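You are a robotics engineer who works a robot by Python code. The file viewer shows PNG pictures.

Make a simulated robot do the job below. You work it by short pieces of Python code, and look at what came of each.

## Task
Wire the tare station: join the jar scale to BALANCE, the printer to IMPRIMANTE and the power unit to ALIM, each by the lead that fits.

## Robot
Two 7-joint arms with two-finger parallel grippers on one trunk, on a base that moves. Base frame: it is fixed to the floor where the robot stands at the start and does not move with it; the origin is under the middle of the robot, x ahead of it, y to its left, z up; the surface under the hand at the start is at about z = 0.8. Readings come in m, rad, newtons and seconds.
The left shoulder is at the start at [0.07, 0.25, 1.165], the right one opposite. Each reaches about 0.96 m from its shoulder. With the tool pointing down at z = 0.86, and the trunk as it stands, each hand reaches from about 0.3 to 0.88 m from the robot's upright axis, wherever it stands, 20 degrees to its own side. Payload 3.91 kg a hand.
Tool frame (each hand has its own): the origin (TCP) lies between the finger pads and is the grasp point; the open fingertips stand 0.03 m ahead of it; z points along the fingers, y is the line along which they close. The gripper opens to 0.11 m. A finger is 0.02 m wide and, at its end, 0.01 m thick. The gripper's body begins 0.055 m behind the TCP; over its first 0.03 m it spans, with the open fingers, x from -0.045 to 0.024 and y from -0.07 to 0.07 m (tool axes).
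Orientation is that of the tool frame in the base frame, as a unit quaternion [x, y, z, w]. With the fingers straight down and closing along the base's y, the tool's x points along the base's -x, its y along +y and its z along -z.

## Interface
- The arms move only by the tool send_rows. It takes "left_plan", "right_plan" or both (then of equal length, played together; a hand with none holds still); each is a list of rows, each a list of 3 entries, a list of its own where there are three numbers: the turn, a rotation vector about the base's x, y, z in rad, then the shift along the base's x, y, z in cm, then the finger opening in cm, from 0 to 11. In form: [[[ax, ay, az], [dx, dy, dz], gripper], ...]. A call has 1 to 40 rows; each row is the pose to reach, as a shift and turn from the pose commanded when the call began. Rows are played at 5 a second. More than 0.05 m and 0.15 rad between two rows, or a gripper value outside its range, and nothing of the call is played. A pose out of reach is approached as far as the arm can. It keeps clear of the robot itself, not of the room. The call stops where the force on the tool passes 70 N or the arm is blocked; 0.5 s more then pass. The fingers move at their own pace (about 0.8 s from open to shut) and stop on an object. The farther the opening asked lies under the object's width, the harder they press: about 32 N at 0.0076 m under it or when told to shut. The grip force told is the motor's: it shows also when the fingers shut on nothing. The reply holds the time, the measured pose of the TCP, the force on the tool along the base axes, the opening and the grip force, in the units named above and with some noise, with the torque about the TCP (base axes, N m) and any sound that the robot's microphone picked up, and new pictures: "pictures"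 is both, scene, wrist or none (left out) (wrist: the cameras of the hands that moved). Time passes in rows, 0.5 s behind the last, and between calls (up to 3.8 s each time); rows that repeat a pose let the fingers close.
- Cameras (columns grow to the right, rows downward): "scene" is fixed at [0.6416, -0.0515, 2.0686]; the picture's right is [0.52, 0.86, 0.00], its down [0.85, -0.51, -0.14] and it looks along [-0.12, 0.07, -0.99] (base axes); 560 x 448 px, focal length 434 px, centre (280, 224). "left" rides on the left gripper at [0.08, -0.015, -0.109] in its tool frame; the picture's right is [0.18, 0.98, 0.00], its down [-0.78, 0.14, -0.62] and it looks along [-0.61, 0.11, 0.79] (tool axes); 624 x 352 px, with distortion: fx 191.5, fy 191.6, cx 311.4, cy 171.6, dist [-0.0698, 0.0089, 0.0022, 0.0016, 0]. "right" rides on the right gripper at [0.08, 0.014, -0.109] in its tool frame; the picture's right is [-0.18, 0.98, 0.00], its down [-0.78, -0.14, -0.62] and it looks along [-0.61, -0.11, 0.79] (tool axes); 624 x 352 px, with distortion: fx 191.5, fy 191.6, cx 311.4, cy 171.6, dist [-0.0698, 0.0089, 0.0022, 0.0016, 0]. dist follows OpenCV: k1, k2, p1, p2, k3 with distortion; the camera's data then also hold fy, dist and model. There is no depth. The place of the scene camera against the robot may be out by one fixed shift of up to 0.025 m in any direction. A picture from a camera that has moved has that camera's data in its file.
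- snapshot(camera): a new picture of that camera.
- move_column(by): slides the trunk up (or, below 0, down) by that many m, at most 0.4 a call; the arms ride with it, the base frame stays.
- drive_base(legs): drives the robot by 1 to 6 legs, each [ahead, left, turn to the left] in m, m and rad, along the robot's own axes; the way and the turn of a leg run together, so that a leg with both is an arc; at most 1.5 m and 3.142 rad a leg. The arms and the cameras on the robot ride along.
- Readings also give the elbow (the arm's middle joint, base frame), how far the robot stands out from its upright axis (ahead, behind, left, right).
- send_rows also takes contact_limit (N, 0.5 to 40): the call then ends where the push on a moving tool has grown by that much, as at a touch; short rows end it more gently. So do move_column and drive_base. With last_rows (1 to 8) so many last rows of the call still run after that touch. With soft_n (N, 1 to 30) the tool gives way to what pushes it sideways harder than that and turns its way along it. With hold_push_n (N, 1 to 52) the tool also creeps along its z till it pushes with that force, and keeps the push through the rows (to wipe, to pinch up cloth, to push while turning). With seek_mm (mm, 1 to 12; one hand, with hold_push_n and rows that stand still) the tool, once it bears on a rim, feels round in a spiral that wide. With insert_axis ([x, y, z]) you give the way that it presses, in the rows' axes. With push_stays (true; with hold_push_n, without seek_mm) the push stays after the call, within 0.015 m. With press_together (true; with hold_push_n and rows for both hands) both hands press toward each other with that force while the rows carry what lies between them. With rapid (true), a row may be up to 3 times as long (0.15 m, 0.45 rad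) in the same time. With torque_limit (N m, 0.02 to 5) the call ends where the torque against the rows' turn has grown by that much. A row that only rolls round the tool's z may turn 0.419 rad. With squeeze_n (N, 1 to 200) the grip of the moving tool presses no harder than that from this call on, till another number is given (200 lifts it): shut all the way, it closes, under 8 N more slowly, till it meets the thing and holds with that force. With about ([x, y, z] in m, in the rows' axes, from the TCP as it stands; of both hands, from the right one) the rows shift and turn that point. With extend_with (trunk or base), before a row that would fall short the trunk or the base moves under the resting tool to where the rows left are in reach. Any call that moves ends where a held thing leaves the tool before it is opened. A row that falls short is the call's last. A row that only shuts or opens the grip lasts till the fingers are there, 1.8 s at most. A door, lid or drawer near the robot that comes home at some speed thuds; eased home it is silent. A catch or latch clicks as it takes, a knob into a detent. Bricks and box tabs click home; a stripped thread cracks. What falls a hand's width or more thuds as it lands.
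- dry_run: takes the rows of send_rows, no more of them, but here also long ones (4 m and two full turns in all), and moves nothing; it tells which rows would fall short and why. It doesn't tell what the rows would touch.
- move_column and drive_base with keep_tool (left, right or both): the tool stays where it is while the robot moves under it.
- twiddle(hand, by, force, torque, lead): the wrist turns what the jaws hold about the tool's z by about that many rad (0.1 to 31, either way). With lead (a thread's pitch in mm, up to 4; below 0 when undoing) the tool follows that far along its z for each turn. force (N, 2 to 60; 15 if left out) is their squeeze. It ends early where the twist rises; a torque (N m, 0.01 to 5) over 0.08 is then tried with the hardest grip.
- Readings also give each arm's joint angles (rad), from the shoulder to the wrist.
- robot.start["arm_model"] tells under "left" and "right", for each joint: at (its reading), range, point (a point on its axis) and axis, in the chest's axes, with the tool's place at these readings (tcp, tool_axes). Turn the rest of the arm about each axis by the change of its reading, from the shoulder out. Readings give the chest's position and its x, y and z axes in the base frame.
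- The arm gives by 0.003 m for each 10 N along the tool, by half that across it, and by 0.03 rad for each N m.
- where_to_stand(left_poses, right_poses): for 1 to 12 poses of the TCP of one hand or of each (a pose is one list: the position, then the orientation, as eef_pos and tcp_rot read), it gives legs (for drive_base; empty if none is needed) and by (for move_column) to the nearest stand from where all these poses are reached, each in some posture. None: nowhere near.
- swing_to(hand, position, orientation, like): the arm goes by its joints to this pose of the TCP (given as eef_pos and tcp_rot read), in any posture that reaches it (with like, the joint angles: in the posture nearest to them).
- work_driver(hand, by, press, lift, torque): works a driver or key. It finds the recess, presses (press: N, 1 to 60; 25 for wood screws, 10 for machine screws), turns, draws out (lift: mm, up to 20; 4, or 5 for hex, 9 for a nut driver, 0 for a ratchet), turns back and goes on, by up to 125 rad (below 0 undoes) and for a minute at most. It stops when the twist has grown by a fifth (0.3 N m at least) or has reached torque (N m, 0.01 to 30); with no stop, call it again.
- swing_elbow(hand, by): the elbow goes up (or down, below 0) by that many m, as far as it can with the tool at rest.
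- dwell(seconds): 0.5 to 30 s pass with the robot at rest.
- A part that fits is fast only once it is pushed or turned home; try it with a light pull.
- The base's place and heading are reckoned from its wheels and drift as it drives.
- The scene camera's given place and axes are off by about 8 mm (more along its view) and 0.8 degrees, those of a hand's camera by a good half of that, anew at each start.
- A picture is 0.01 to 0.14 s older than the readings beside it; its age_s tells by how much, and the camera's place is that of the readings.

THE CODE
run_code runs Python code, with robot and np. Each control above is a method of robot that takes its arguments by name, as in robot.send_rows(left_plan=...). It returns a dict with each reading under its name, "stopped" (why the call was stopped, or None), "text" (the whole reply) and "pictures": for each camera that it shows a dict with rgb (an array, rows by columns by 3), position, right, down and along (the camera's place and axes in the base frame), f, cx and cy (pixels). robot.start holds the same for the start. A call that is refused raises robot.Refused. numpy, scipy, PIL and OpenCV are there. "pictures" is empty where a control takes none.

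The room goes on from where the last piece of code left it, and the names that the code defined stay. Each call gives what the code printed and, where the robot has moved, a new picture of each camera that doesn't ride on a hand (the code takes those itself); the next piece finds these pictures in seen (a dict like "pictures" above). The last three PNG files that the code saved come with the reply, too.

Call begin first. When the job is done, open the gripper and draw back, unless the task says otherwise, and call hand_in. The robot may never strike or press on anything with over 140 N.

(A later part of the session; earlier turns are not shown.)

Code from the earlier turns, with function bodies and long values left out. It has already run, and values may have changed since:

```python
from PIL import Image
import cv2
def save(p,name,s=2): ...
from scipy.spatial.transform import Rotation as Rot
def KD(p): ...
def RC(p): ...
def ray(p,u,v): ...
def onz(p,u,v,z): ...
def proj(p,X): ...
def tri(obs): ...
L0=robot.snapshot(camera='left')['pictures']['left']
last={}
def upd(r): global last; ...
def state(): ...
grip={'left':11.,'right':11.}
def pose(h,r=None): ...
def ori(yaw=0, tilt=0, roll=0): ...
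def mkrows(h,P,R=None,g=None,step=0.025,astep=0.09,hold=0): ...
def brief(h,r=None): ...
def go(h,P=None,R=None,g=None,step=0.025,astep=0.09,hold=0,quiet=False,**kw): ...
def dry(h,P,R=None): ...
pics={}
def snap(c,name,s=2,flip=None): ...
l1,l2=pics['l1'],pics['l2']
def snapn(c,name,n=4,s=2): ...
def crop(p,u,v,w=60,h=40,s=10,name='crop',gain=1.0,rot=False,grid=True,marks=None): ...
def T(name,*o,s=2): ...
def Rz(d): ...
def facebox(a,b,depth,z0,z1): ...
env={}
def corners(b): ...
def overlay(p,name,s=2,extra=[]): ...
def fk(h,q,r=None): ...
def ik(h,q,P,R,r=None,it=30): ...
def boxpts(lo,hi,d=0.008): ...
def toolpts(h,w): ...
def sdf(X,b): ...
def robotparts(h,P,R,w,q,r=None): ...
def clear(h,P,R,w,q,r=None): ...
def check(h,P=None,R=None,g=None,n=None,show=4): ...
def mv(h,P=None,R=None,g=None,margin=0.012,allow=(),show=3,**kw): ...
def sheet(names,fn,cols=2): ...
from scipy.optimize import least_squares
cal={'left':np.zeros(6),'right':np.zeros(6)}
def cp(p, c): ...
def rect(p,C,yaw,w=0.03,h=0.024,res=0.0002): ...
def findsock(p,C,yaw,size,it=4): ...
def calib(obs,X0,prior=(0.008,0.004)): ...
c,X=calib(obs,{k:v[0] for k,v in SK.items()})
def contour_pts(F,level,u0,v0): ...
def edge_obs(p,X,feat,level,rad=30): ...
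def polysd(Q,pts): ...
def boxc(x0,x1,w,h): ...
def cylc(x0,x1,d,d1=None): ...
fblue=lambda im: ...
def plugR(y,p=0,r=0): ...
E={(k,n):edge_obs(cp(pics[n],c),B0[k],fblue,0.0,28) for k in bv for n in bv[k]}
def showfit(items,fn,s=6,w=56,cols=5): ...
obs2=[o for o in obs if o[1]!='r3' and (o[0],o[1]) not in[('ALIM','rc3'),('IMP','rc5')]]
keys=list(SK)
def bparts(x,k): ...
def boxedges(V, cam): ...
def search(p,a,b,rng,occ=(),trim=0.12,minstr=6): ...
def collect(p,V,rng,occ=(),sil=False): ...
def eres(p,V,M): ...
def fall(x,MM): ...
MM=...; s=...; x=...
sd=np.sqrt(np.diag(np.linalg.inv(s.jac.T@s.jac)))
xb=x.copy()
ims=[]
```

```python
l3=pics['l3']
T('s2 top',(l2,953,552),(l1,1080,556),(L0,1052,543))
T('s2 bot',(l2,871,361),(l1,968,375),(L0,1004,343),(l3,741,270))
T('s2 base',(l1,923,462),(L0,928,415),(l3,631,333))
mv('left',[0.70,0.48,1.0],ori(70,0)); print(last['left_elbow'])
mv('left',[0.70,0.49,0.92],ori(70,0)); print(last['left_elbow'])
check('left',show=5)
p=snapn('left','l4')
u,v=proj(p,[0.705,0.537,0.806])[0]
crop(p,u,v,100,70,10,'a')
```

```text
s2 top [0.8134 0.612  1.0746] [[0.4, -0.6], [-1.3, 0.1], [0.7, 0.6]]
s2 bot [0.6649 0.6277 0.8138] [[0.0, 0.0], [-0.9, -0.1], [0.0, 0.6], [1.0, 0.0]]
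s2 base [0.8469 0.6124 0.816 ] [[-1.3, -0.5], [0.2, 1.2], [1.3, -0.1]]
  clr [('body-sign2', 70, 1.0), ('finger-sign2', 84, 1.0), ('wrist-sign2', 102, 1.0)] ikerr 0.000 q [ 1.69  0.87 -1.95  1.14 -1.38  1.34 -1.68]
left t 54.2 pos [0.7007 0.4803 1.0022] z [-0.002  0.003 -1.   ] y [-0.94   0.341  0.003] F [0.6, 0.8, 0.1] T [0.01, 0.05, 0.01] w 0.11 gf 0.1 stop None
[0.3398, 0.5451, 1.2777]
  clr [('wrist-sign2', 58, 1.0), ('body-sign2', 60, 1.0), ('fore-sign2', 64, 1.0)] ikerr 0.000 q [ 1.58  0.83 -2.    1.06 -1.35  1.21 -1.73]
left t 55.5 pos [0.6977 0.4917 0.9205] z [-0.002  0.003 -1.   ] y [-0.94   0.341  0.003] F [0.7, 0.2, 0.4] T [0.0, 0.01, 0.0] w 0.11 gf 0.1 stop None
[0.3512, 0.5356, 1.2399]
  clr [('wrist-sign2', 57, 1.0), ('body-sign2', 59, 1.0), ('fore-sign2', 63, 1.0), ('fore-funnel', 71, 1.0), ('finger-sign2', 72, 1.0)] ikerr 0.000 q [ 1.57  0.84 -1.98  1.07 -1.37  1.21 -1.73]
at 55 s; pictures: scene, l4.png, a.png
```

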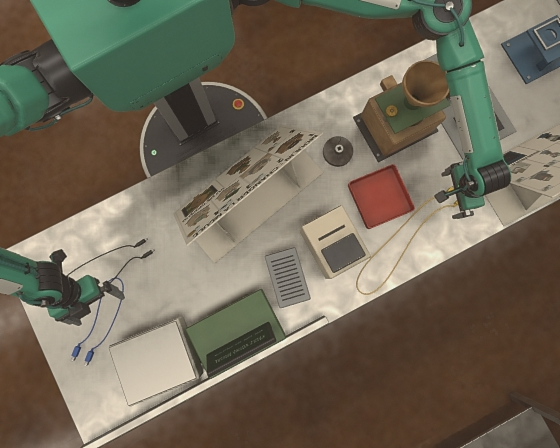

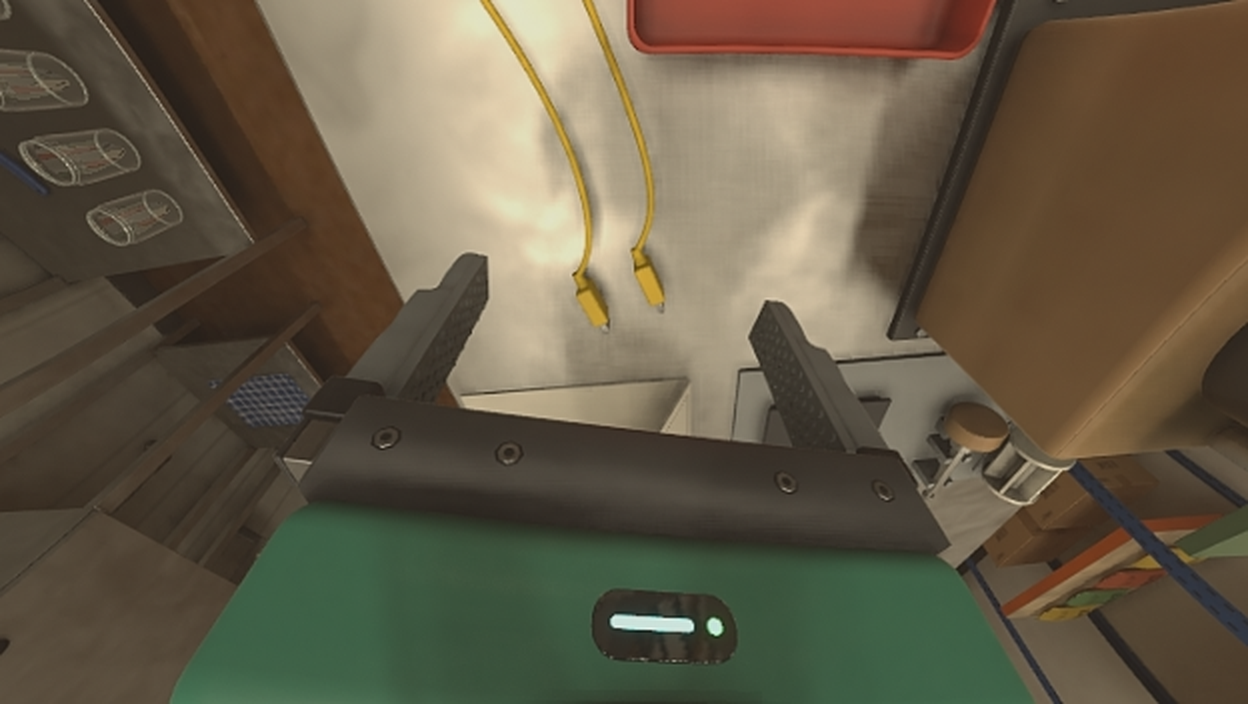

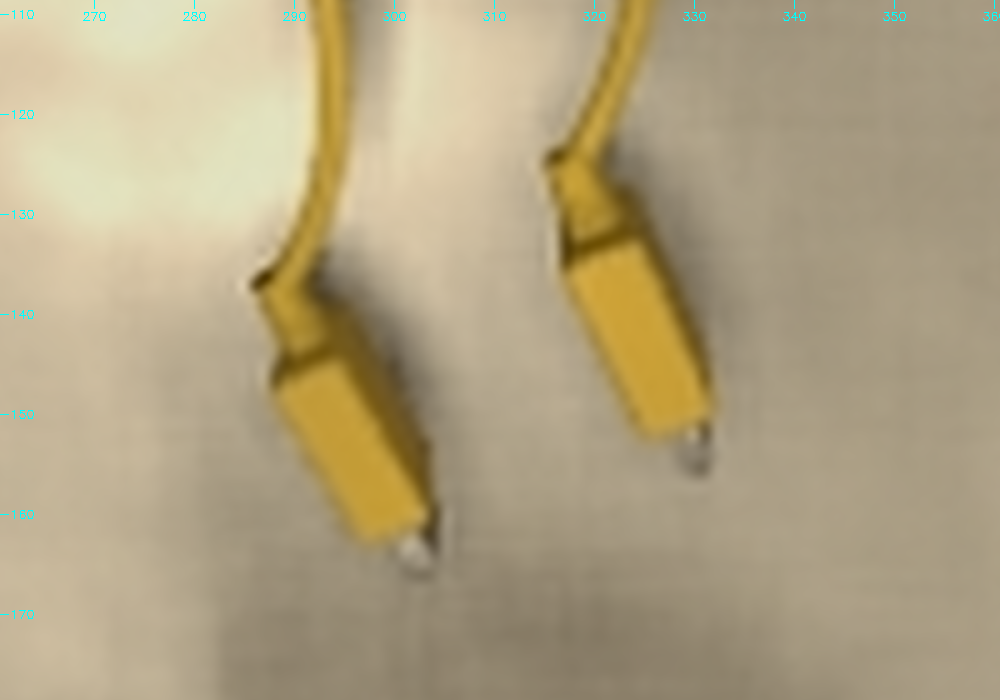

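```python
env['sign2']=facebox([0.655,0.608],[0.655,1.05],0.2,0.8,1.08)
views=[([0.705,0.515,0.85],ori(90,10)),([0.70,0.51,0.85],ori(45,5)),([0.69,0.505,0.85],ori(5,0)),([0.69,0.50,0.86],ori(5,25))]
names=[]
for i,(P,R) in enumerate(views):
    mv('left',P,R,hold=2,margin=0.018); snapn('left','lc%d'%i,s=0); names.append('lc%d'%i)
ims=[]
for n in names:
    p=pics[n]; u,v=proj(p,[0.705,0.537,0.81])[0]
    ims.append(crop(p,u,v,86,70,7,None))
Image.fromarray(np.vstack([np.hstack(ims[:2]),np.hstack(ims[2:])])).save('a.png')
```

```text
clr [('finger-table', 19, 1.0), ('fore-funnel', 32, 1.0), ('body-sign2', 58, 1.0)] ikerr 0.000 q [ 1.47  0.74 -2.07  0.94 -1.47  1.11 -1.34]
left t 57.0 pos [0.7046 0.5142 0.8491] z [ 0.004  0.176 -0.984] y [-1.     0.002 -0.004] F [-0.4, -0.3, 0.2] T [0.0, -0.05, 0.0] w 0.11 gf 0.0 stop None
  clr [('finger-table', 18, 0.1), ('fore-funnel', 21, 1.0), ('body-sign2', 34, 1.0)] ikerr 0.000 q [ 1.45  0.81 -1.99  1.   -1.44  1.05 -2.16]
Traceback (most recent call last):
  File "code22", line 6, in <module>
    mv('left',P,R,hold=2,margin=0.018); snapn('left','lc%d'%i,s=0); names.append('lc%d'%i)
    ~~^^^^^^^^^^^^^^^^^^^^^^^^^^^^^^^^
  File "code13", line 80, in mv
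    if bad: raise Exception('clearance %s'%bad)
            ^^^^^^^^^^^^^^^^^^^^^^^^^^^^^^^^^^^
Exception: clearance [(('finger', 'table'), (np.float64(0.017802803749898774), 0.07142857142857142))]
at 57 s; pictures: scene
```

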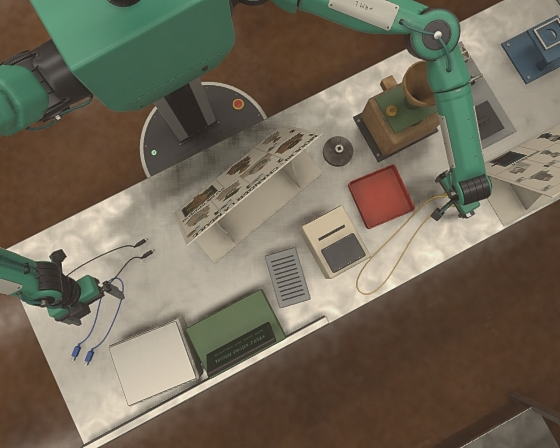

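```python
print(last['left_elbow'])
r=upd(robot.swing_elbow(hand='left',by=0.03)); print(last['left_elbow'],last['left_joint angles']); check('left')
views=[([0.705,0.50,0.857],ori(45,0)),([0.70,0.49,0.857],ori(5,0))]
for i,(P,R) in enumerate(views):
    mv('left',P,R,hold=2,margin=0.016); snapn('left','lc%d'%(i+1),s=0); names.append('lc%d'%(i+1))
ims=[]
for n in names+['l4']:
    p=pics[n]; u,v=proj(p,[0.705,0.537,0.81])[0]
    ims.append(crop(p,u,v,86,70,7,None))
Image.fromarray(np.vstack([np.hstack(ims[:2]),np.hstack(ims[2:])])).save('a.png')
```

```text
[0.3716, 0.5112, 1.2078]
[0.3847, 0.4953, 1.2331] [1.571, 0.7, -2.307, 0.951, -1.295, 1.012, -1.356]
  clr [('finger-table', 18, 1.0), ('fore-funnel', 49, 1.0), ('body-sign2', 58, 1.0), ('wrist-sign2', 70, 1.0)] ikerr 0.000 q [ 1.56  0.69 -2.3   0.94 -1.29  1.01 -1.36]
  clr [('finger-table', 19, 0.1), ('body-sign2', 40, 1.0), ('fore-funnel', 43, 1.0)] ikerr 0.000 q [ 1.52  0.74 -2.15  0.91 -1.2   1.07 -2.27]
left t 60.2 pos [0.7065 0.5004 0.8575] z [-0.003 -0.003 -1.   ] y [-0.711  0.704 -0.   ] F [-0.1, 0.2, 0.0] T [0.02, 0.03, -0.01] w 0.11 gf 0.0 stop None
  clr [('finger-tray', 21, 1.0), ('finger-table', 27, 1.0), ('fore-funnel', 32, 1.0)] ikerr 0.000 q [ 1.47  0.78 -2.01  0.97 -1.33  1.11 -2.91]
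left t 62.5 pos [0.6988 0.488  0.8554] z [ 0.002  0.    -1.   ] y [-0.088  0.996 -0.   ] F [-0.3, 0.4, -0.3] T [0.01, 0.0, 0.0] w 0.11 gf 0.0 stop None
at 62 s; pictures: scene, a.png
```

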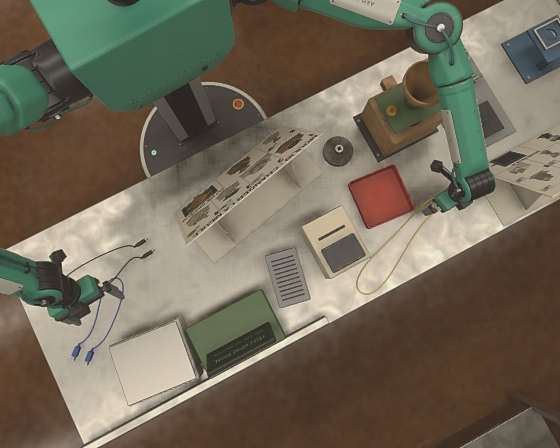

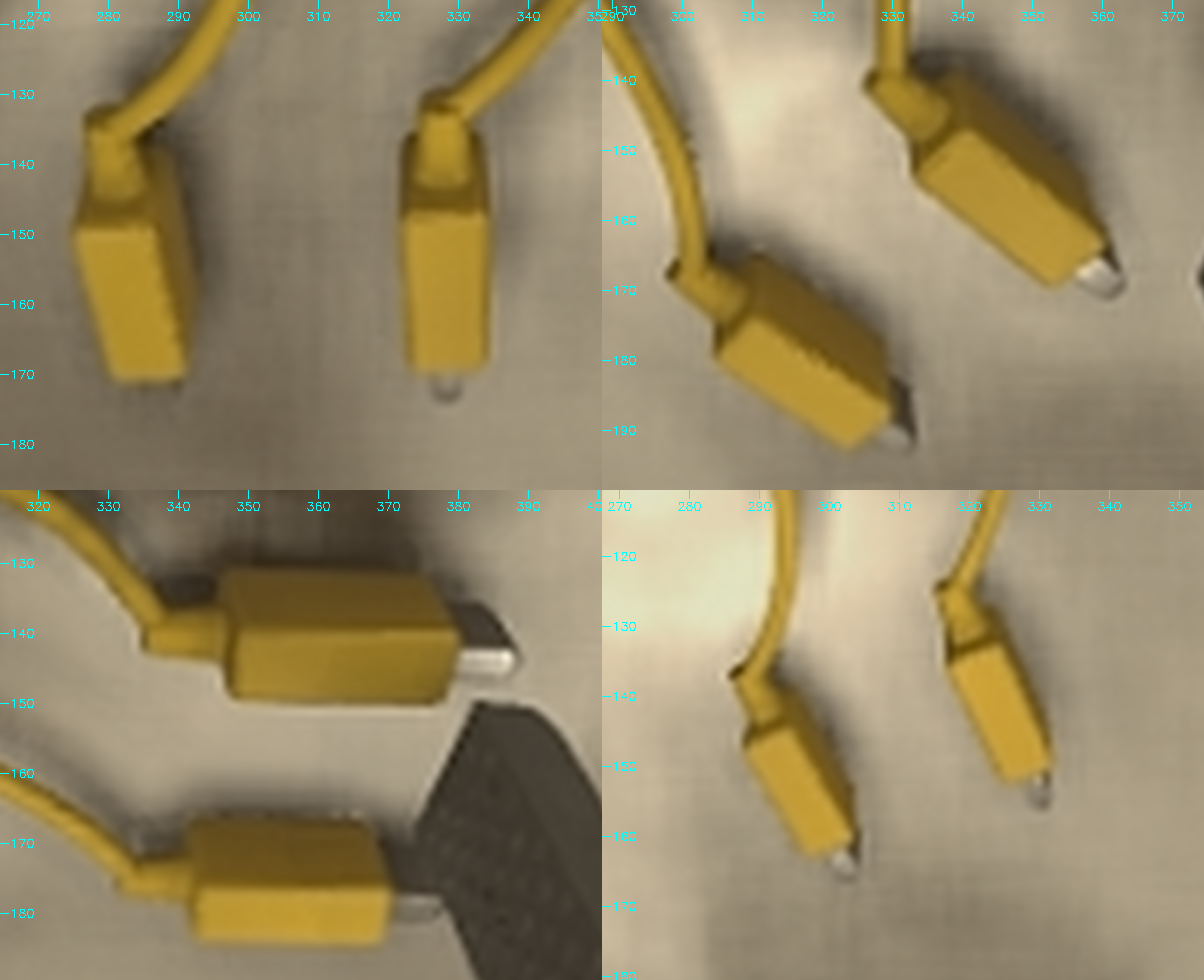

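```python
mv('left',[0.70,0.47,1.0],ori(10,0))
mv('left',[0.66,0.35,1.15],ori(0,0))
mv('left',[0.53,0.16,1.15],ori(0,0))
print(last['left_elbow'],last['left_joint angles'])
snapn('left','l5')
for z in (1.0,0.95,0.9):
    check('left',[0.525,0.16,z],ori(0,0),show=6)
```

```text
clr [('finger-tray', 20, 0.1), ('finger-table', 36, 0.1), ('fore-funnel', 39, 0.1)] ikerr 0.000 q [ 1.73  0.85 -2.02  1.15 -1.34  1.31 -2.72]
left t 64.2 pos [0.6992 0.4699 0.9997] z [ 0.004  0.002 -1.   ] y [-0.169  0.986  0.002] F [0.6, 0.3, -0.6] T [0.01, 0.0, 0.03] w 0.11 gf 0.0 stop None
  clr [('body-sign2', 70, 0.1), ('finger-sign2', 71, 0.1), ('cam-funnel', 120, 0.1)] ikerr 0.000 q [ 1.97  0.82 -1.95  1.45 -1.29  1.53 -2.57]
left t 66.4 pos [0.6618 0.3516 1.1508] z [-0.004 -0.004 -1.   ] y [-0.004  1.    -0.004] F [-0.4, 0.3, 0.3] T [-0.02, 0.0, 0.0] w 0.11 gf 0.1 stop None
  clr [('finger-sign', 104, 1.0), ('body-sign', 158, 1.0), ('finger-gusset', 176, 1.0)] ikerr 0.000 q [ 2.03  0.68 -1.89  1.91 -1.24  1.44 -1.99]
left t 69.3 pos [0.5302 0.1596 1.1513] z [ 0.     0.002 -1.   ] y [0.    1.    0.002] F [-0.4, 0.2, 0.4] T [0.01, -0.03, 0.02] w 0.11 gf 0.1 stop None
[0.3615, 0.4871, 1.3863] [2.04, 0.682, -1.899, 1.922, -1.241, 1.436, -1.986]
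  clr [('cam-sign', 32, 1.0), ('finger-prn', 50, 1.0), ('body-sign', 69, 1.0), ('finger-sign', 81, 0.9), ('cam-gusset', 89, 1.0), ('wrist-sign', 103, 1.0)] ikerr 0.000 q [ 1.82  0.65 -2.04  1.95 -1.49  1.21 -1.91]
  clr [('cam-sign', -3, 1.0), ('finger-prn', 25, 1.0), ('cam-gusset', 45, 1.0), ('body-sign', 65, 1.0), ('wrist-sign', 67, 1.0), ('body-prn', 78, 1.0)] ikerr 0.000 q [ 1.74  0.63 -2.08  1.92 -1.58  1.14 -1.89]
  clr [('cam-sign', -3, 0.8), ('finger-prn', 23, 0.9), ('cam-gusset', 26, 1.0), ('body-prn', 28, 1.0), ('wrist-sign', 52, 1.0), ('fore-sign', 59, 1.0)] ikerr 0.000 q [ 1.66  0.6  -2.12  1.87 -1.65  1.08 -1.87]
at 69 s; pictures: scene, l5.png
```

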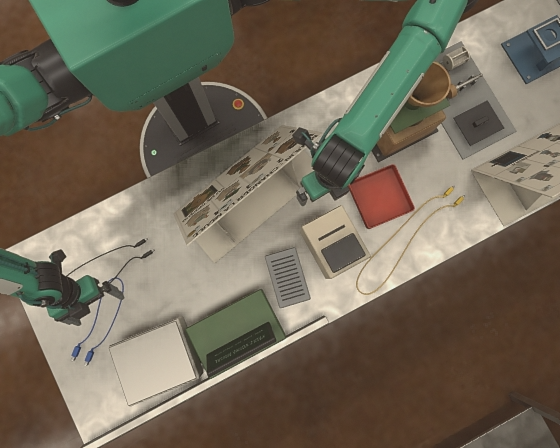

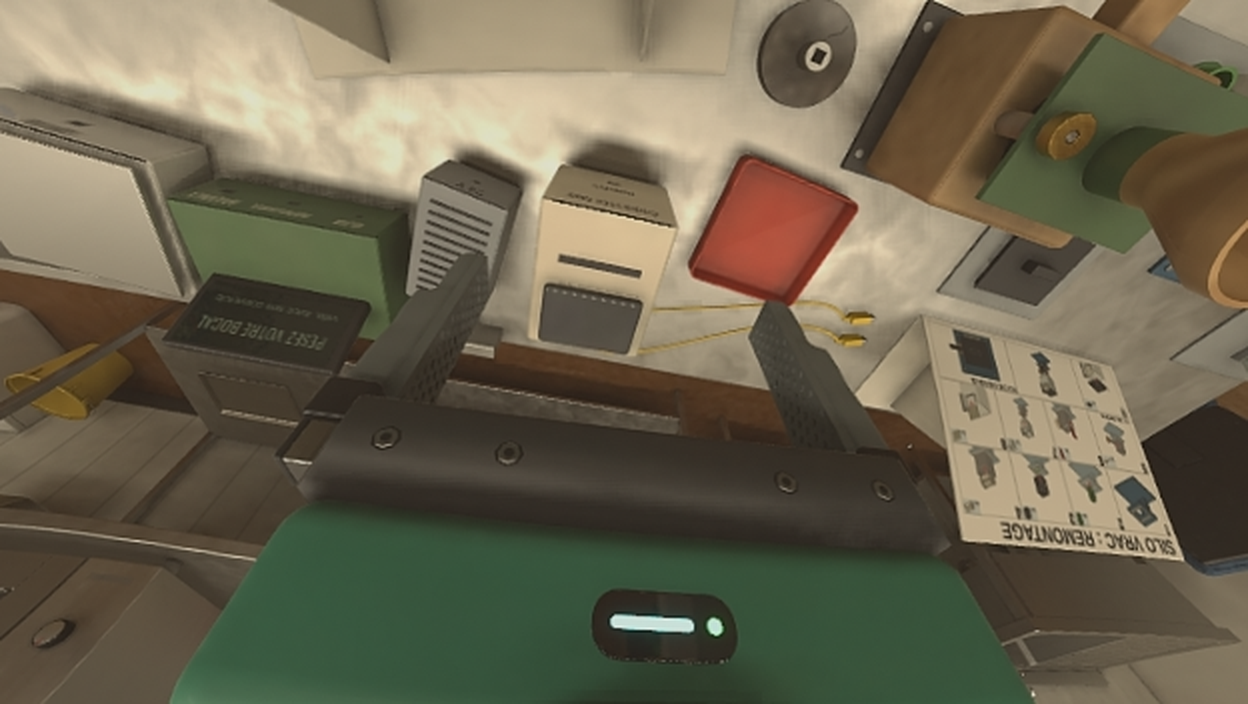

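```python
def plan(h,wps,w=None,show=4):
    # check a sequence of poses without moving
    p0,r0=pose(h); q=np.array(last[h+'_joint angles']); w=last[h+'_width'] if w is None else w
    for P,R in wps:
        P=np.array(P,float); rv=(R*r0.inv()).as_rotvec(); n=int(max(1,np.ceil(np.linalg.norm(P-p0)/0.012),np.ceil(np.linalg.norm(rv)/0.06))); best={};em=0
        for k in range(1,n+1):
            Pk=p0+(P-p0)*k/n;Rk=Rot.from_rotvec(rv*k/n)*r0; q,e=ik(h,q,Pk,Rk);em=max(em,e)
            for key,d in clear(h,Pk,Rk,w,q).items():
                if d<best.get(key,(9,))[0]: best[key]=(d,k/n)
        s=sorted(best.items(),key=lambda x:x[1][0])
        print(P,[(k[0]+'-'+k[1],round(float(v[0])*1000),round(v[1],1)) for k,v in s[:show]],'e%.3f'%em,q.round(2))
        p0,r0=P,R
plan('left',[([0.515,0.16,1.1],ori(-45,0)),([0.515,0.16,0.90],ori(-45,0)),([0.525,0.16,0.895],ori(0,0)),([0.525,0.16,0.868],ori(0,0)),([0.54,0.16,0.868],ori(0,5))],w=0.05)
plan('left',[([0.515,0.16,1.1],ori(45,0)),([0.515,0.16,0.90],ori(45,0)),([0.525,0.16,0.895],ori(0,0))],w=0.05)
```

```text
[0.515 0.16  1.1  ] [('finger-sign', 59, 1.0), ('body-sign', 91, 1.0), ('finger-gusset', 110, 1.0), ('cam-sign', 132, 1.0)] e0.000 [ 1.92  0.7  -1.88  1.98 -1.36  1.4  -2.71]
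[0.515 0.16  0.9  ] [('cam-sign', 5, 0.7), ('finger-prn', 10, 0.9), ('body-sign', 22, 0.5), ('body-prn', 28, 1.0)] e0.000 [ 1.62  0.63 -2.06  1.9  -1.69  1.12 -2.64]
[0.525 0.16  0.895] [('cam-sign', 5, 0.6), ('finger-prn', 10, 0.1), ('cam-gusset', 17, 0.6), ('body-prn', 23, 1.0)] e0.000 [ 1.58  0.63 -2.03  1.87 -1.7   1.14 -1.88]
[0.525 0.16  0.868] [('body-prn', -4, 1.0), ('cam-sign', 13, 0.3), ('cam-gusset', 18, 0.7), ('finger-prn', 24, 0.3)] e0.000 [ 1.54  0.62 -2.04  1.83 -1.74  1.11 -1.88]
[0.54  0.16  0.868] [('body-prn', -2, 0.5), ('finger-prn', 9, 1.0), ('cam-gusset', 20, 0.5), ('cam-sign', 25, 0.5)] e0.000 [ 1.54  0.61 -2.05  1.84 -1.83  1.08 -1.83]
[0.515 0.16  1.1  ] [('finger-sign', 65, 1.0), ('body-sign', 94, 1.0), ('finger-gusset', 111, 1.0), ('cam-sign', 132, 1.0)] e0.000 [ 2.03  0.67 -2.02  1.98 -1.29  1.3  -1.16]
[0.515 0.16  0.9  ] [('cam-sign', 5, 0.7), ('finger-prn', 8, 0.9), ('body-prn', 28, 1.0), ('body-sign', 33, 0.5)] e0.000 [ 1.71  0.58 -2.19  1.9  -1.64  1.02 -1.06]
[0.525 0.16  0.895] [('cam-sign', 8, 0.6), ('finger-prn', 8, 0.1), ('body-prn', 23, 1.0), ('cam-gusset', 23, 0.9)] e0.000 [ 1.71  0.57 -2.2   1.87 -1.62  1.   -1.87]
at 69 s; pictures: none, as the robot has not moved
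```

```python
def yparts(x,i):
    L,W,H=x[6:9]; q=x[9+6*i:15+6*i]; R=plugR(*q[3:])
    return [q[:3]+R.apply(v) for v in (boxc(-L/2,L/2,W,H),cylc(-L/2-0.01,-L/2,0.006,0.008))]
p=pics['lc0'];q_=pics['lc2']
y1=T('y1',(p,327.7,158),(q_,364,144),(pics['lc1'],347,158),s=1); y2=T('y2',(p,283.5,160),(q_,356,180),(pics['lc1'],317,182),s=1)
x=np.r_[np.zeros(6),0.029,0.0105,0.016,y1-[0,0,0.008],1.68,0,0,y2-[0,0,0.008],1.68,0,0]
yv=[(i,n) for i in(0,1) for n in ['lc0','lc1','lc2','l4','l3']]
def fy(x,MM):
    r=[x[:3]/0.008,x[3:6]/0.004]
    for (i,n),M in MM.items(): r.append(eres(cp(pics[n],x[:6]),yparts(x,i)[0],M)/0.7)
    return np.concatenate(r)
for g in (3,2.5,1.5,1.2):
    MM={}
    for i,n in yv:
        p=cp(pics[n],x[:6]);pa=yparts(x,i); MM[(i,n)]=collect(p,pa[0],g,[proj(p,pa[1])])
    s=least_squares(fy,x,args=(MM,),x_scale=0.001,loss='cauchy',max_nfev=15); x=s.x
sd=np.sqrt(np.diag(np.linalg.inv(s.jac.T@s.jac)))
print('cal',x[:6],sd[:6]);print('dims',x[6:9]);print(x[9:].reshape(2,6)); xy=x.copy()
showfit([(cp(pics[n],x[:6]),yparts(x,i),MM[(i,n)][:,3:5]) for i,n in yv],'a',s=5,w=50)
```

```text
y1 [0.6877 0.5331 0.8193] [[-0.5, 0.6], [-0.5, -0.6], [0.1, -0.0]]
y2 [0.7265 0.5417 0.8209] [[-0.3, 0.2], [-0.7, -0.9], [0.3, 0.8]]
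cal [ 0.0032  0.0103 -0.0412  0.0002  0.0001  0.0108] [0.0049 0.0065 0.0155 0.0008 0.0012 0.0029]
dims [0.0251 0.0094 0.0185]
[[ 0.6878  0.53    0.8142  1.8824 -0.0351 -0.0727]
 [ 0.7236  0.5409  0.8137  1.8634  0.0049 -0.0476]]
at 69 s; pictures: a.png
```

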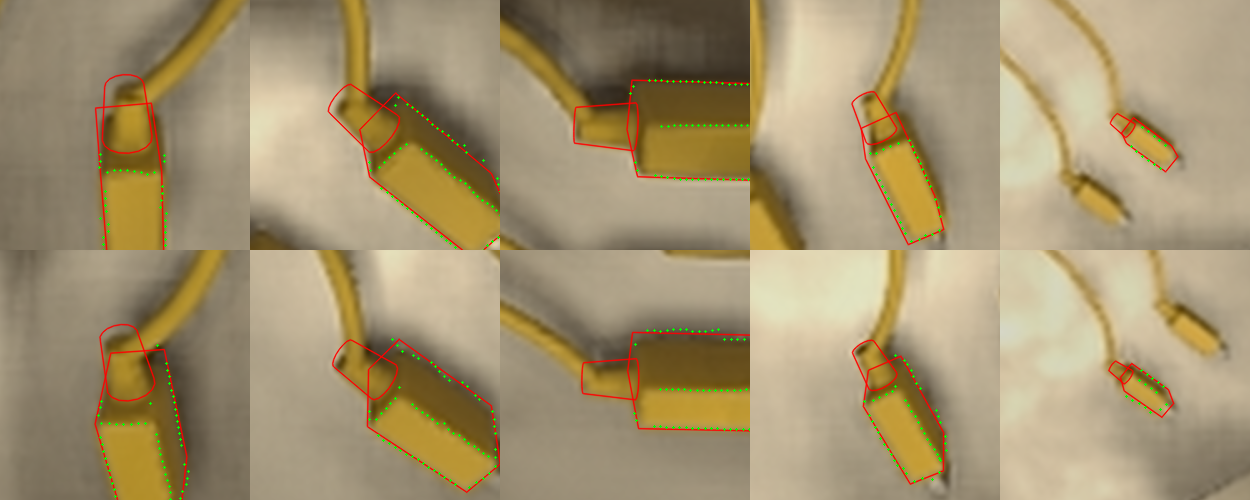

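```python
mv('right',[0.42,-0.43,0.95],ori(30,-10))
def setgrip(h,g,n=5,**kw):
    grip[h]=g
    r=upd(robot.send_rows(**{h+'_plan':[[[0,0,0],[0,0,0],float(g)]]*n},**kw)); return r
for h in ('left','right'):
    for g in (11,6,2,0):
        setgrip(h,g); p=snapn(h,'%s_g%d'%(h,g),s=0); p['w']=last[h+'_width']; print(h,g,p['w'])
ims=[crop(pics['%s_g%d'%(h,g)],311,175,200,130,3,None,gain=1.4) for g in (11,6,2,0) for h in('left','right')]
Image.fromarray(np.vstack([np.hstack(ims[i:i+2]) for i in range(0,8,2)])).save('a.png')
setgrip('left',5);setgrip('right',5)
```

```text
clr [('finger-scale', 107, 0.5), ('finger-table', 119, 1.0), ('body-scale', 140, 1.0)] ikerr 0.000 q [-0.74  2.43 -0.03  2.07  1.94 -0.68  0.09]
right t 71.7 pos [ 0.4174 -0.43    0.9487] z [-0.157 -0.085 -0.984] y [-0.498  0.867  0.004] F [0.4, -0.3, -0.6] T [-0.01, -0.03, 0.01] w 0.1101 gf 0.0 stop None
left 11 0.11
left 6 0.0606
left 2 0.0204
left 0 0.0001
right 11 0.1101
right 6 0.0595
right 2 0.0199
right 0 0.0
at 87 s; pictures: scene, a.png
```

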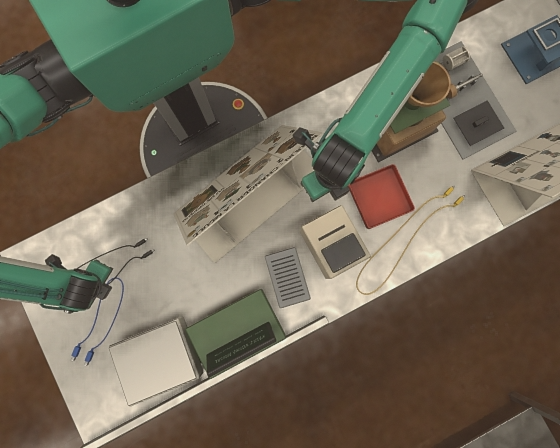

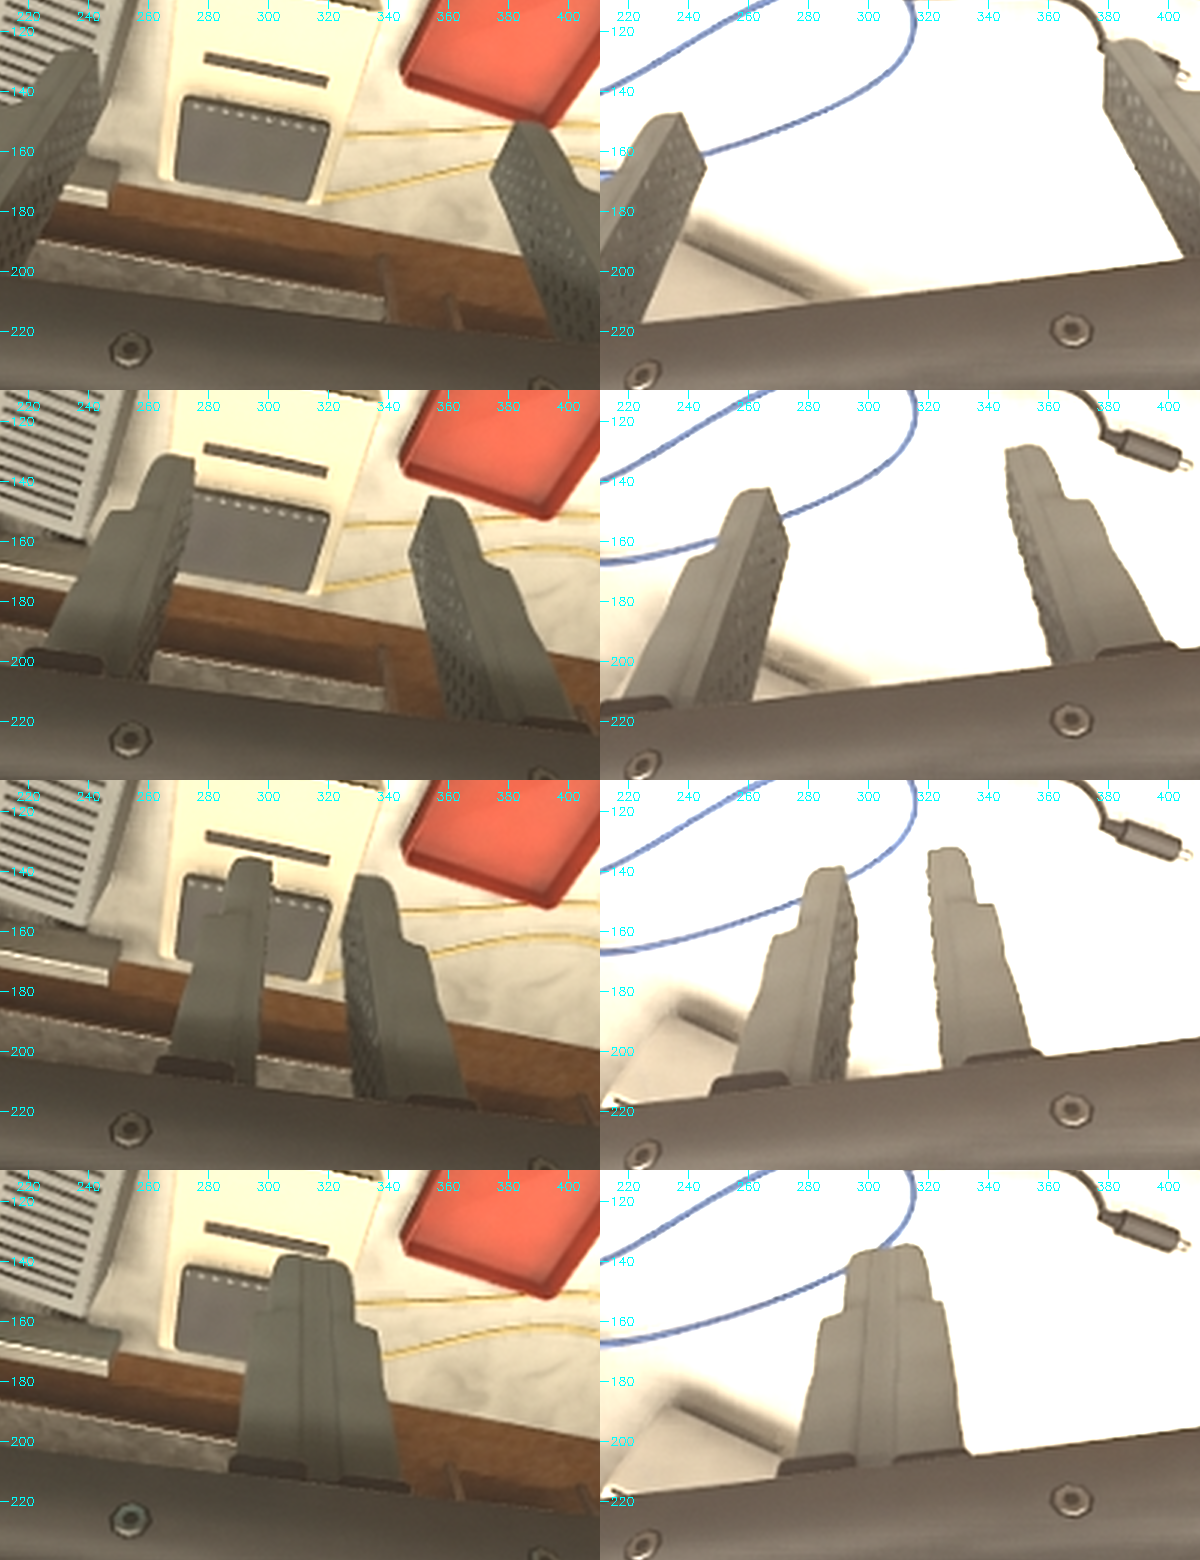

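```python
mount={}
for h in('left','right'):
    Rs=[];ts=[]
    for n,p in pics.items():
        if 'tcp' in p and ((h=='left' and n[0]=='l') or (h=='right' and n[0]=='r')) and n!='r3':
            P,R=p['tcp']; Rs.append(R.inv()*Rot.from_matrix(RC(p))); ts.append(R.inv().apply(p['position']-P))
    Rm=Rot.concatenate(Rs).mean(); mount[h]=(np.mean(ts,0),Rm)
    print(h,len(ts),np.mean(ts,0),np.std(ts,0),Rm.as_matrix().T,np.std([(r*Rm.inv()).as_rotvec() for r in Rs],0))
def toolcam(h,c=None):
    p=dict(pics[h+'_g11']); p['position']=mount[h][0]; p['right'],p['down'],p['along']=mount[h][1].as_matrix().T
    return cp(p,cal[h] if c is None else c)
for h,fn in(('left','a'),('right','b')):
    ims=[]
    for g in (11,6):
        for s_ in(-1,1):
            p=pics['%s_g%d'%(h,g)]; tc=toolcam(h); uv=proj(tc,[[0.01,s_*p['w']/2,0.03],[-0.01,s_*p['w']/2,0.03]])
            ims.append(crop(p,*uv.mean(0),40,40,14,None,gain='auto',marks=uv))
    Image.fromarray(np.vstack([np.hstack(ims[:2]),np.hstack(ims[2:])])).save(fn+'.png')
```

```text
left 12 [ 0.0812 -0.0141 -0.1095] [0.0007 0.0006 0.0008] [[ 0.178   0.984  -0.0005]
 [-0.776   0.1401 -0.615 ]
 [-0.6051  0.1099  0.7885]] [0.0014 0.0013 0.0018]
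right 15 [ 0.0799  0.0148 -0.1102] [0.0011 0.0008 0.0008] [[-0.1783  0.984  -0.0004]
 [-0.7757 -0.1408 -0.6151]
 [-0.6053 -0.1094  0.7884]] [0.0014 0.0012 0.0014]
at 87 s; pictures: a.png, b.png
```

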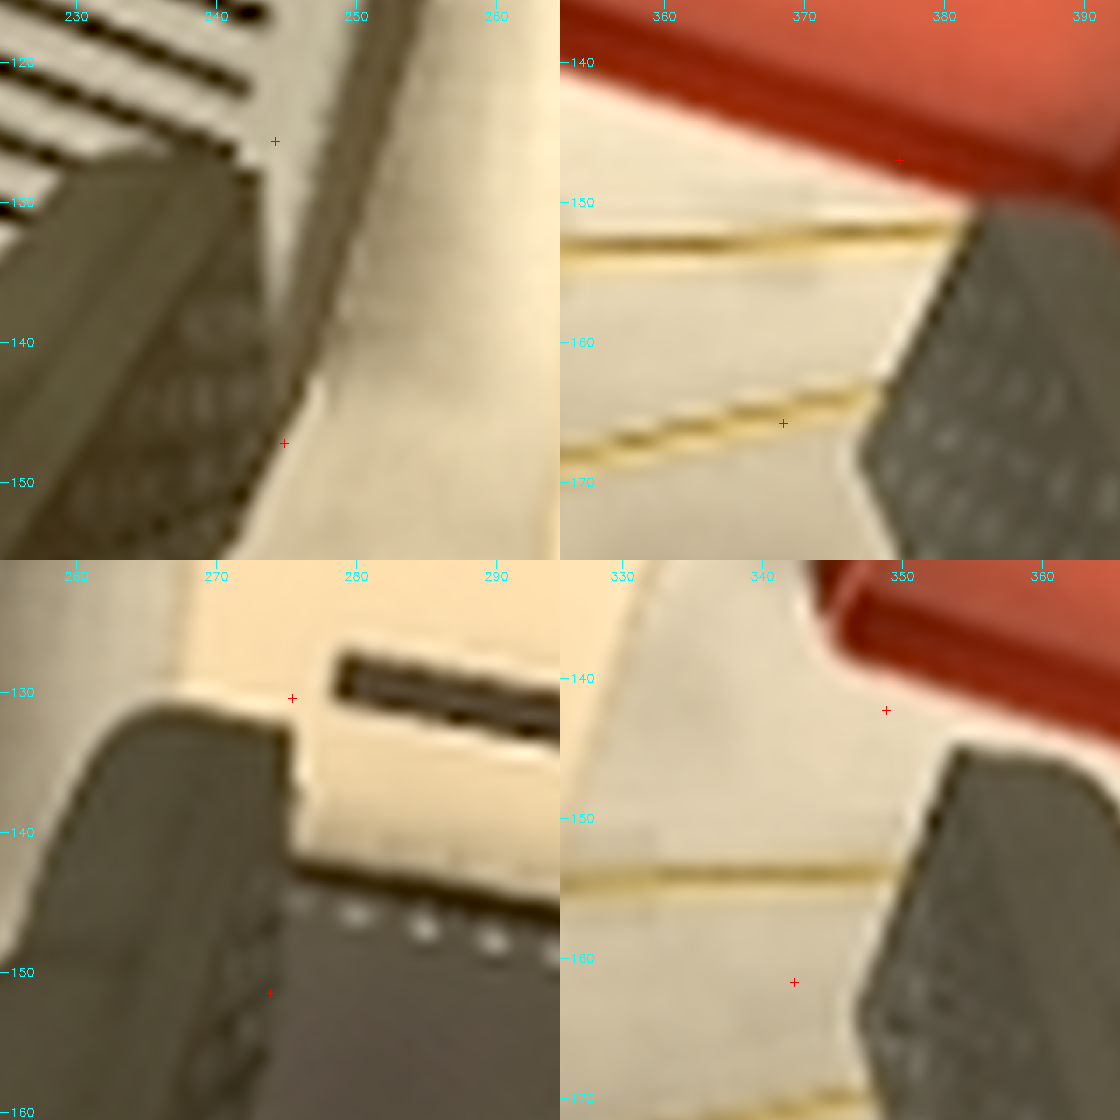

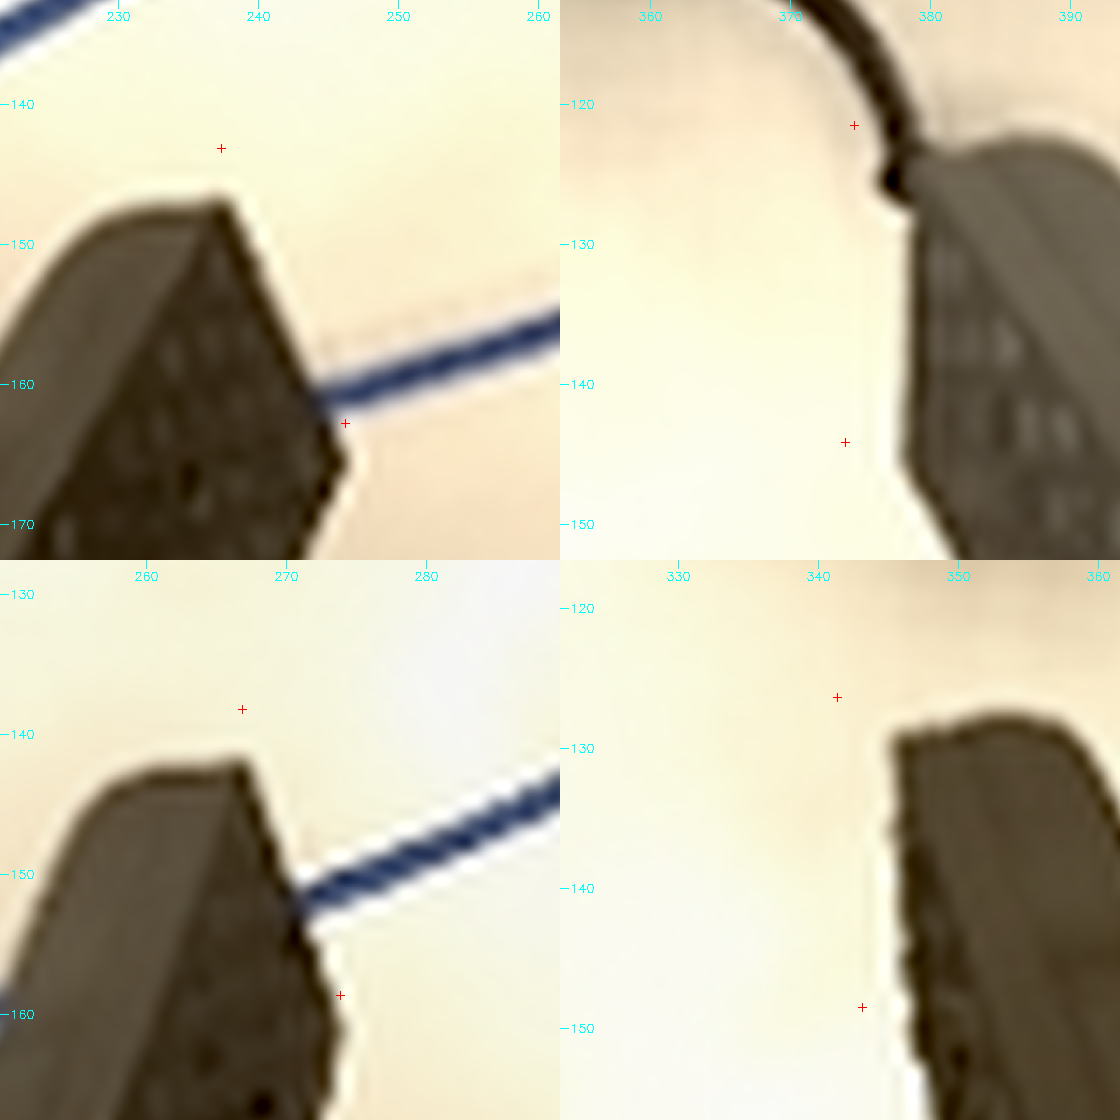

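```python
def blobc(p,u,v,r=9):
    g=np.asarray(p['rgb'],np.float32).mean(2)
    for _ in range(3):
        Y,Xg=np.mgrid[-r:r+.01:0.25,-r:r+.01:0.25]; im=cv2.remap(g,(Xg+u).astype(np.float32),(Y+v).astype(np.float32),cv2.INTER_CUBIC)
        best=None
        for du in np.arange(-1.5,1.6,0.125):
            for dv in np.arange(-1.5,1.6,0.125):
                a=cv2.remap(g,(u+du+Xg*0.6).astype(np.float32),(v+dv+Y*0.6).astype(np.float32),cv2.INTER_CUBIC); e=((a-a[::-1,::-1])**2).mean()
                if best is None or e<best[0]: best=(e,du,dv)
        u+=best[1];v+=best[2]
        if abs(best[1])+abs(best[2])<0.3: break
    return u,v
scr={'left':[blobc(pics['left_g11'],*a) for a in [(192.3,218.8),(254,226.5),(392.8,240.8),(441,245.3)]],'right':[blobc(pics['right_g11'],*a) for a in [(175,239.5),(224.7,234.7),(367.7,219.6),(432,211.7)]]}
print(np.round(scr['left'],1).tolist(),np.round(scr['right'],1).tolist())
fob=[('left',.11,-1,1,243.3,127.8),('left',.11,1,1,382.7,149.8),('left',.11,1,-1,373.7,168.2),('left',.0606,-1,1,275.6,132.3),('left',.0606,1,1,353.7,144.5),('left',.0606,1,-1,346.4,163.8),
('right',.1101,-1,1,237.7,146.3),('right',.1101,-1,-1,246.5,165.6),('right',.1101,1,1,378.7,124.3),('right',.1101,1,-1,377.9,145.3),('right',.0595,-1,1,267.0,141.4),('right',.0595,-1,-1,274.2,161),('right',.0595,1,1,345.4,129.0)]
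def ffing(cl,cr,z):
    tc={'left':toolcam('left',cl),'right':toolcam('right',cr)}
    r=[(proj(tc[h],[e*z[0],s_*(w/2+z[1]),z[2]])[0]-[u,v])/0.3 for h,w,s_,e,u,v in fob]
    Sx=np.array([[z[3],y,z[4]] for y in(-z[6],-z[5],z[5],z[6])])
    for h in tc: r+=list((proj(tc[h],Sx)-np.array(scr[h]))/0.3)
    return np.r_[np.ravel(r),(z[0]-0.01)/0.0005,(z[2]-0.03)/0.001]
f=lambda x:np.r_[ffing(x[:6],x[6:12],x[12:]),x[:3]/0.008,x[3:6]/0.004,x[6:9]/0.008,x[9:12]/0.004]
s=least_squares(f,np.r_[np.zeros(12),0.01,0,0.03,0.02,-0.06,0.03,0.055],x_scale=0.001)
sd=np.sqrt(np.diag(np.linalg.inv(s.jac.T@s.jac)))
print(s.x[:6],sd[:6]);print(s.x[6:12],sd[6:12]);print(s.x[12:],sd[12:]);print((s.fun[:42]*0.3).round(1)); xf=s.x.copy()
```

```text
[[192.4, 218.7], [252.2, 223.2], [392.8, 240.9], [441.1, 244.9]] [[175.4, 239.4], [220.2, 230.2], [368.0, 219.7], [432.1, 211.8]]
[-0.0073 -0.0009 -0.0024 -0.0021 -0.0031  0.0036] [0.0052 0.0026 0.0015 0.0004 0.001  0.0011]
[ 0.0032 -0.0017 -0.0075  0.0031 -0.0005  0.0061] [0.0052 0.0026 0.0013 0.0004 0.001  0.0011]
[ 0.0096  0.0012  0.0294  0.0217 -0.064   0.0268  0.0478] [0.0001 0.0002 0.0009 0.0008 0.0011 0.0003 0.0006]
[ 0.3 -0.4 -0.3  0.1  0.1 -0.1  0.1  0.   0.3  0.5  0.6  0.2  0.3 -0.   0.1 -0.5  0.2 -0.3  0.3  0.7  0.3 -0.1  0.  -0.1 -0.1 -0.  -0.3 -1.  -0.2
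  2.   0.8 -0.7 -0.8 -0.6 -1.2 -1.9  1.2  3.3  0.1 -0.8 -0.7 -0.4]
at 87 s; pictures: none, as the robot has not moved
```

```python
scr['left'][1]=(254.1,226.3); scr['right'][1]=(224.9,234.7)
s=least_squares(f,xf,x_scale=0.001); xf=s.x.copy()
print(s.x[:6],s.x[6:12],s.x[12:],(s.fun[:42]*0.3).round(1),sep='\n')
rv_=sorted({n for _,n in E}|{o[1] for o in obs2}); lv_=['lc0','lc1','lc2','l4','l3']; allv=rv_+lv_
def unpack(x):
    return x[:6],x[6:12],x[12:19],x[19:46],x[46:61],x[61:].reshape(-1,6)
def cams(x):
    cl,cr,z,b,y,d=unpack(x)
    return {n:cp(pics[n],(cr if n[0]=='r' else cl)+d[i]) for i,n in enumerate(allv)}
def FJ(x,MB,MY):
    cl,cr,z,b,y,d=unpack(x); C=cams(x); xb_=np.r_[np.zeros(6),b]; xy_=np.r_[np.zeros(6),y]
    r=[np.ravel([proj(C[n],b[3*keys.index(k):3+3*keys.index(k)])[0]-uv for k,n,uv in obs2])/0.2,ffing(cl,cr,z),cl/([0.008]*3+[0.004]*3),cr/([0.008]*3+[0.004]*3),np.ravel(d/([0.002]*3+[0.0004]*3))]
    r+=[eres(C[n],bparts(xb_,k)[0],M)/1.0 for (k,n),M in MB.items()]+[eres(C[n],yparts(xy_,i)[0],M)/1.0 for (i,n),M in MY.items()]
    r.append(np.r_[b[19:21],b[25:27],y[7:9],y[13:15]]/0.01)
    return np.concatenate(r)
x=np.r_[xf,xb[6:],0.0275,0.0098,0.0165,0.6885,0.533,0.812,1.85,0,0,0.7255,0.542,0.812,1.85,0,0,np.zeros(6*len(allv))]
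for g in (3,2,1.3):
    C=cams(x); cl,cr,z,b,y,d=unpack(x); xb_=np.r_[np.zeros(6),b]; xy_=np.r_[np.zeros(6),y]
    MB={(k,n):collect(C[n],bparts(xb_,k)[0],g,[proj(C[n],bparts(xb_,k)[1])]) for k,n in E}
    MY={(i,n):collect(C[n],yparts(xy_,i)[0],g,[proj(C[n],yparts(xy_,i)[1])]) for i,n in yv}
    s=least_squares(FJ,x,args=(MB,MY),x_scale=0.001,loss='soft_l1',max_nfev=7); x=s.x
cl,cr,z,b,y,d=unpack(x); sd=np.sqrt(np.diag(np.linalg.inv(s.jac.T@s.jac)))
print('cl',cl,sd[:6]);print('cr',cr,sd[6:12]);print(z);print(b[:12].reshape(4,3));print(b[12:15],b[15:].reshape(2,6));print(y[:3],y[3:].reshape(2,6));print(dict(zip(allv,(d*1000).round(1).tolist())))
C=cams(x);xy_=np.r_[np.zeros(6),y]
showfit([(C[n],yparts(xy_,i),MY[(i,n)][:,3:5]) for i,n in yv],'a',s=5,w=50)
```

```text
[-0.004  -0.0029  0.0002 -0.0016 -0.0026  0.0039]
[ 0.0024  0.0095 -0.0035  0.0012 -0.0006  0.0059]
[ 0.0096  0.0012  0.0294  0.0231 -0.0654  0.0254  0.0464]
[-0.  -0.3 -0.3 -0.1  0.1 -0.1 -0.2  0.1  0.1  0.4  0.5  0.2  0.1  0.1 -0.1 -0.3 -0.  -0.4 -0.1  0.5  0.3  0.  -0.   0.  -0.1 -0.1 -0.  -0.   0.
  0.1 -0.  -0.1  0.  -0.   0.1 -0.1 -0.1  0.2 -0.   0.   0.  -0.1]
cl [-0.0038 -0.002  -0.0001 -0.0017 -0.0018  0.0038] [0.0028 0.0027 0.0016 0.0004 0.0008 0.0008]
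cr [ 0.0016  0.0092 -0.004   0.0015  0.0001  0.0055] [0.0025 0.0021 0.0014 0.0003 0.0008 0.0007]
[ 0.0096  0.0009  0.0279  0.0228 -0.0662  0.0253  0.0461]
[[ 0.5778 -0.4164  0.8418]
 [ 0.6316 -0.276   0.8411]
 [ 0.6373 -0.2001  0.8406]
 [ 0.6431 -0.1237  0.8402]]
[0.0268 0.0134 0.0142] [[ 0.5253 -0.6241  0.8102 -0.8883 -0.0203 -0.0215]
 [ 0.5563 -0.5989  0.8099 -0.885  -0.0171 -0.0143]]
[0.0278 0.0103 0.0165] [[ 0.6894  0.5312  0.8117  1.8497 -0.0001 -0.0002]
 [ 0.7278  0.5415  0.8117  1.8498 -0.0001  0.0001]]
{'r1': [0.2, -0.0, 0.5, -0.1, -0.1, -0.3], 'r2': [-0.6, 0.3, -0.1, 0.2, 0.8, 0.2], 'r4': [0.0, 0.7, 0.6, 0.7, -0.0, -0.2], 'r6': [0.5, 0.5, -0.0, 0.7, -0.7, 0.0], 'rc0': [-0.3, -0.1, -0.2, -0.2, 0.2, 0.5], 'rc1': [-0.4, -0.1, -0.9, 0.3, 0.1, 1.1], 'rc2': [0.2, -0.1, 0.3, 0.3, -0.3, -0.4], 'rc3': [-0.5, 0.1, -0.5, 0.3, 0.4, 0.4], 'rc4': [-0.5, 0.3, -0.1, 0.3, 0.3, -0.0], 'rc5': [-0.0, 0.4, -0.2, -0.2, 0.2, -0.4], 'lc0': [0.2, 0.4, -0.0, 0.1, -0.4, 0.0], 'lc1': [0.1, 0.4, -0.1, 0.4, -0.1, -0.2], 'lc2': [-0.3, -0.0, -0.1, 0.1, 0.2, 0.2], 'l4': [-0.6, -0.1, -0.1, -0.2, 0.6, 0.0], 'l3': [0.6, 0.5, 0.0, 0.1, -0.1, -0.0]}
at 87 s; pictures: a.png
```

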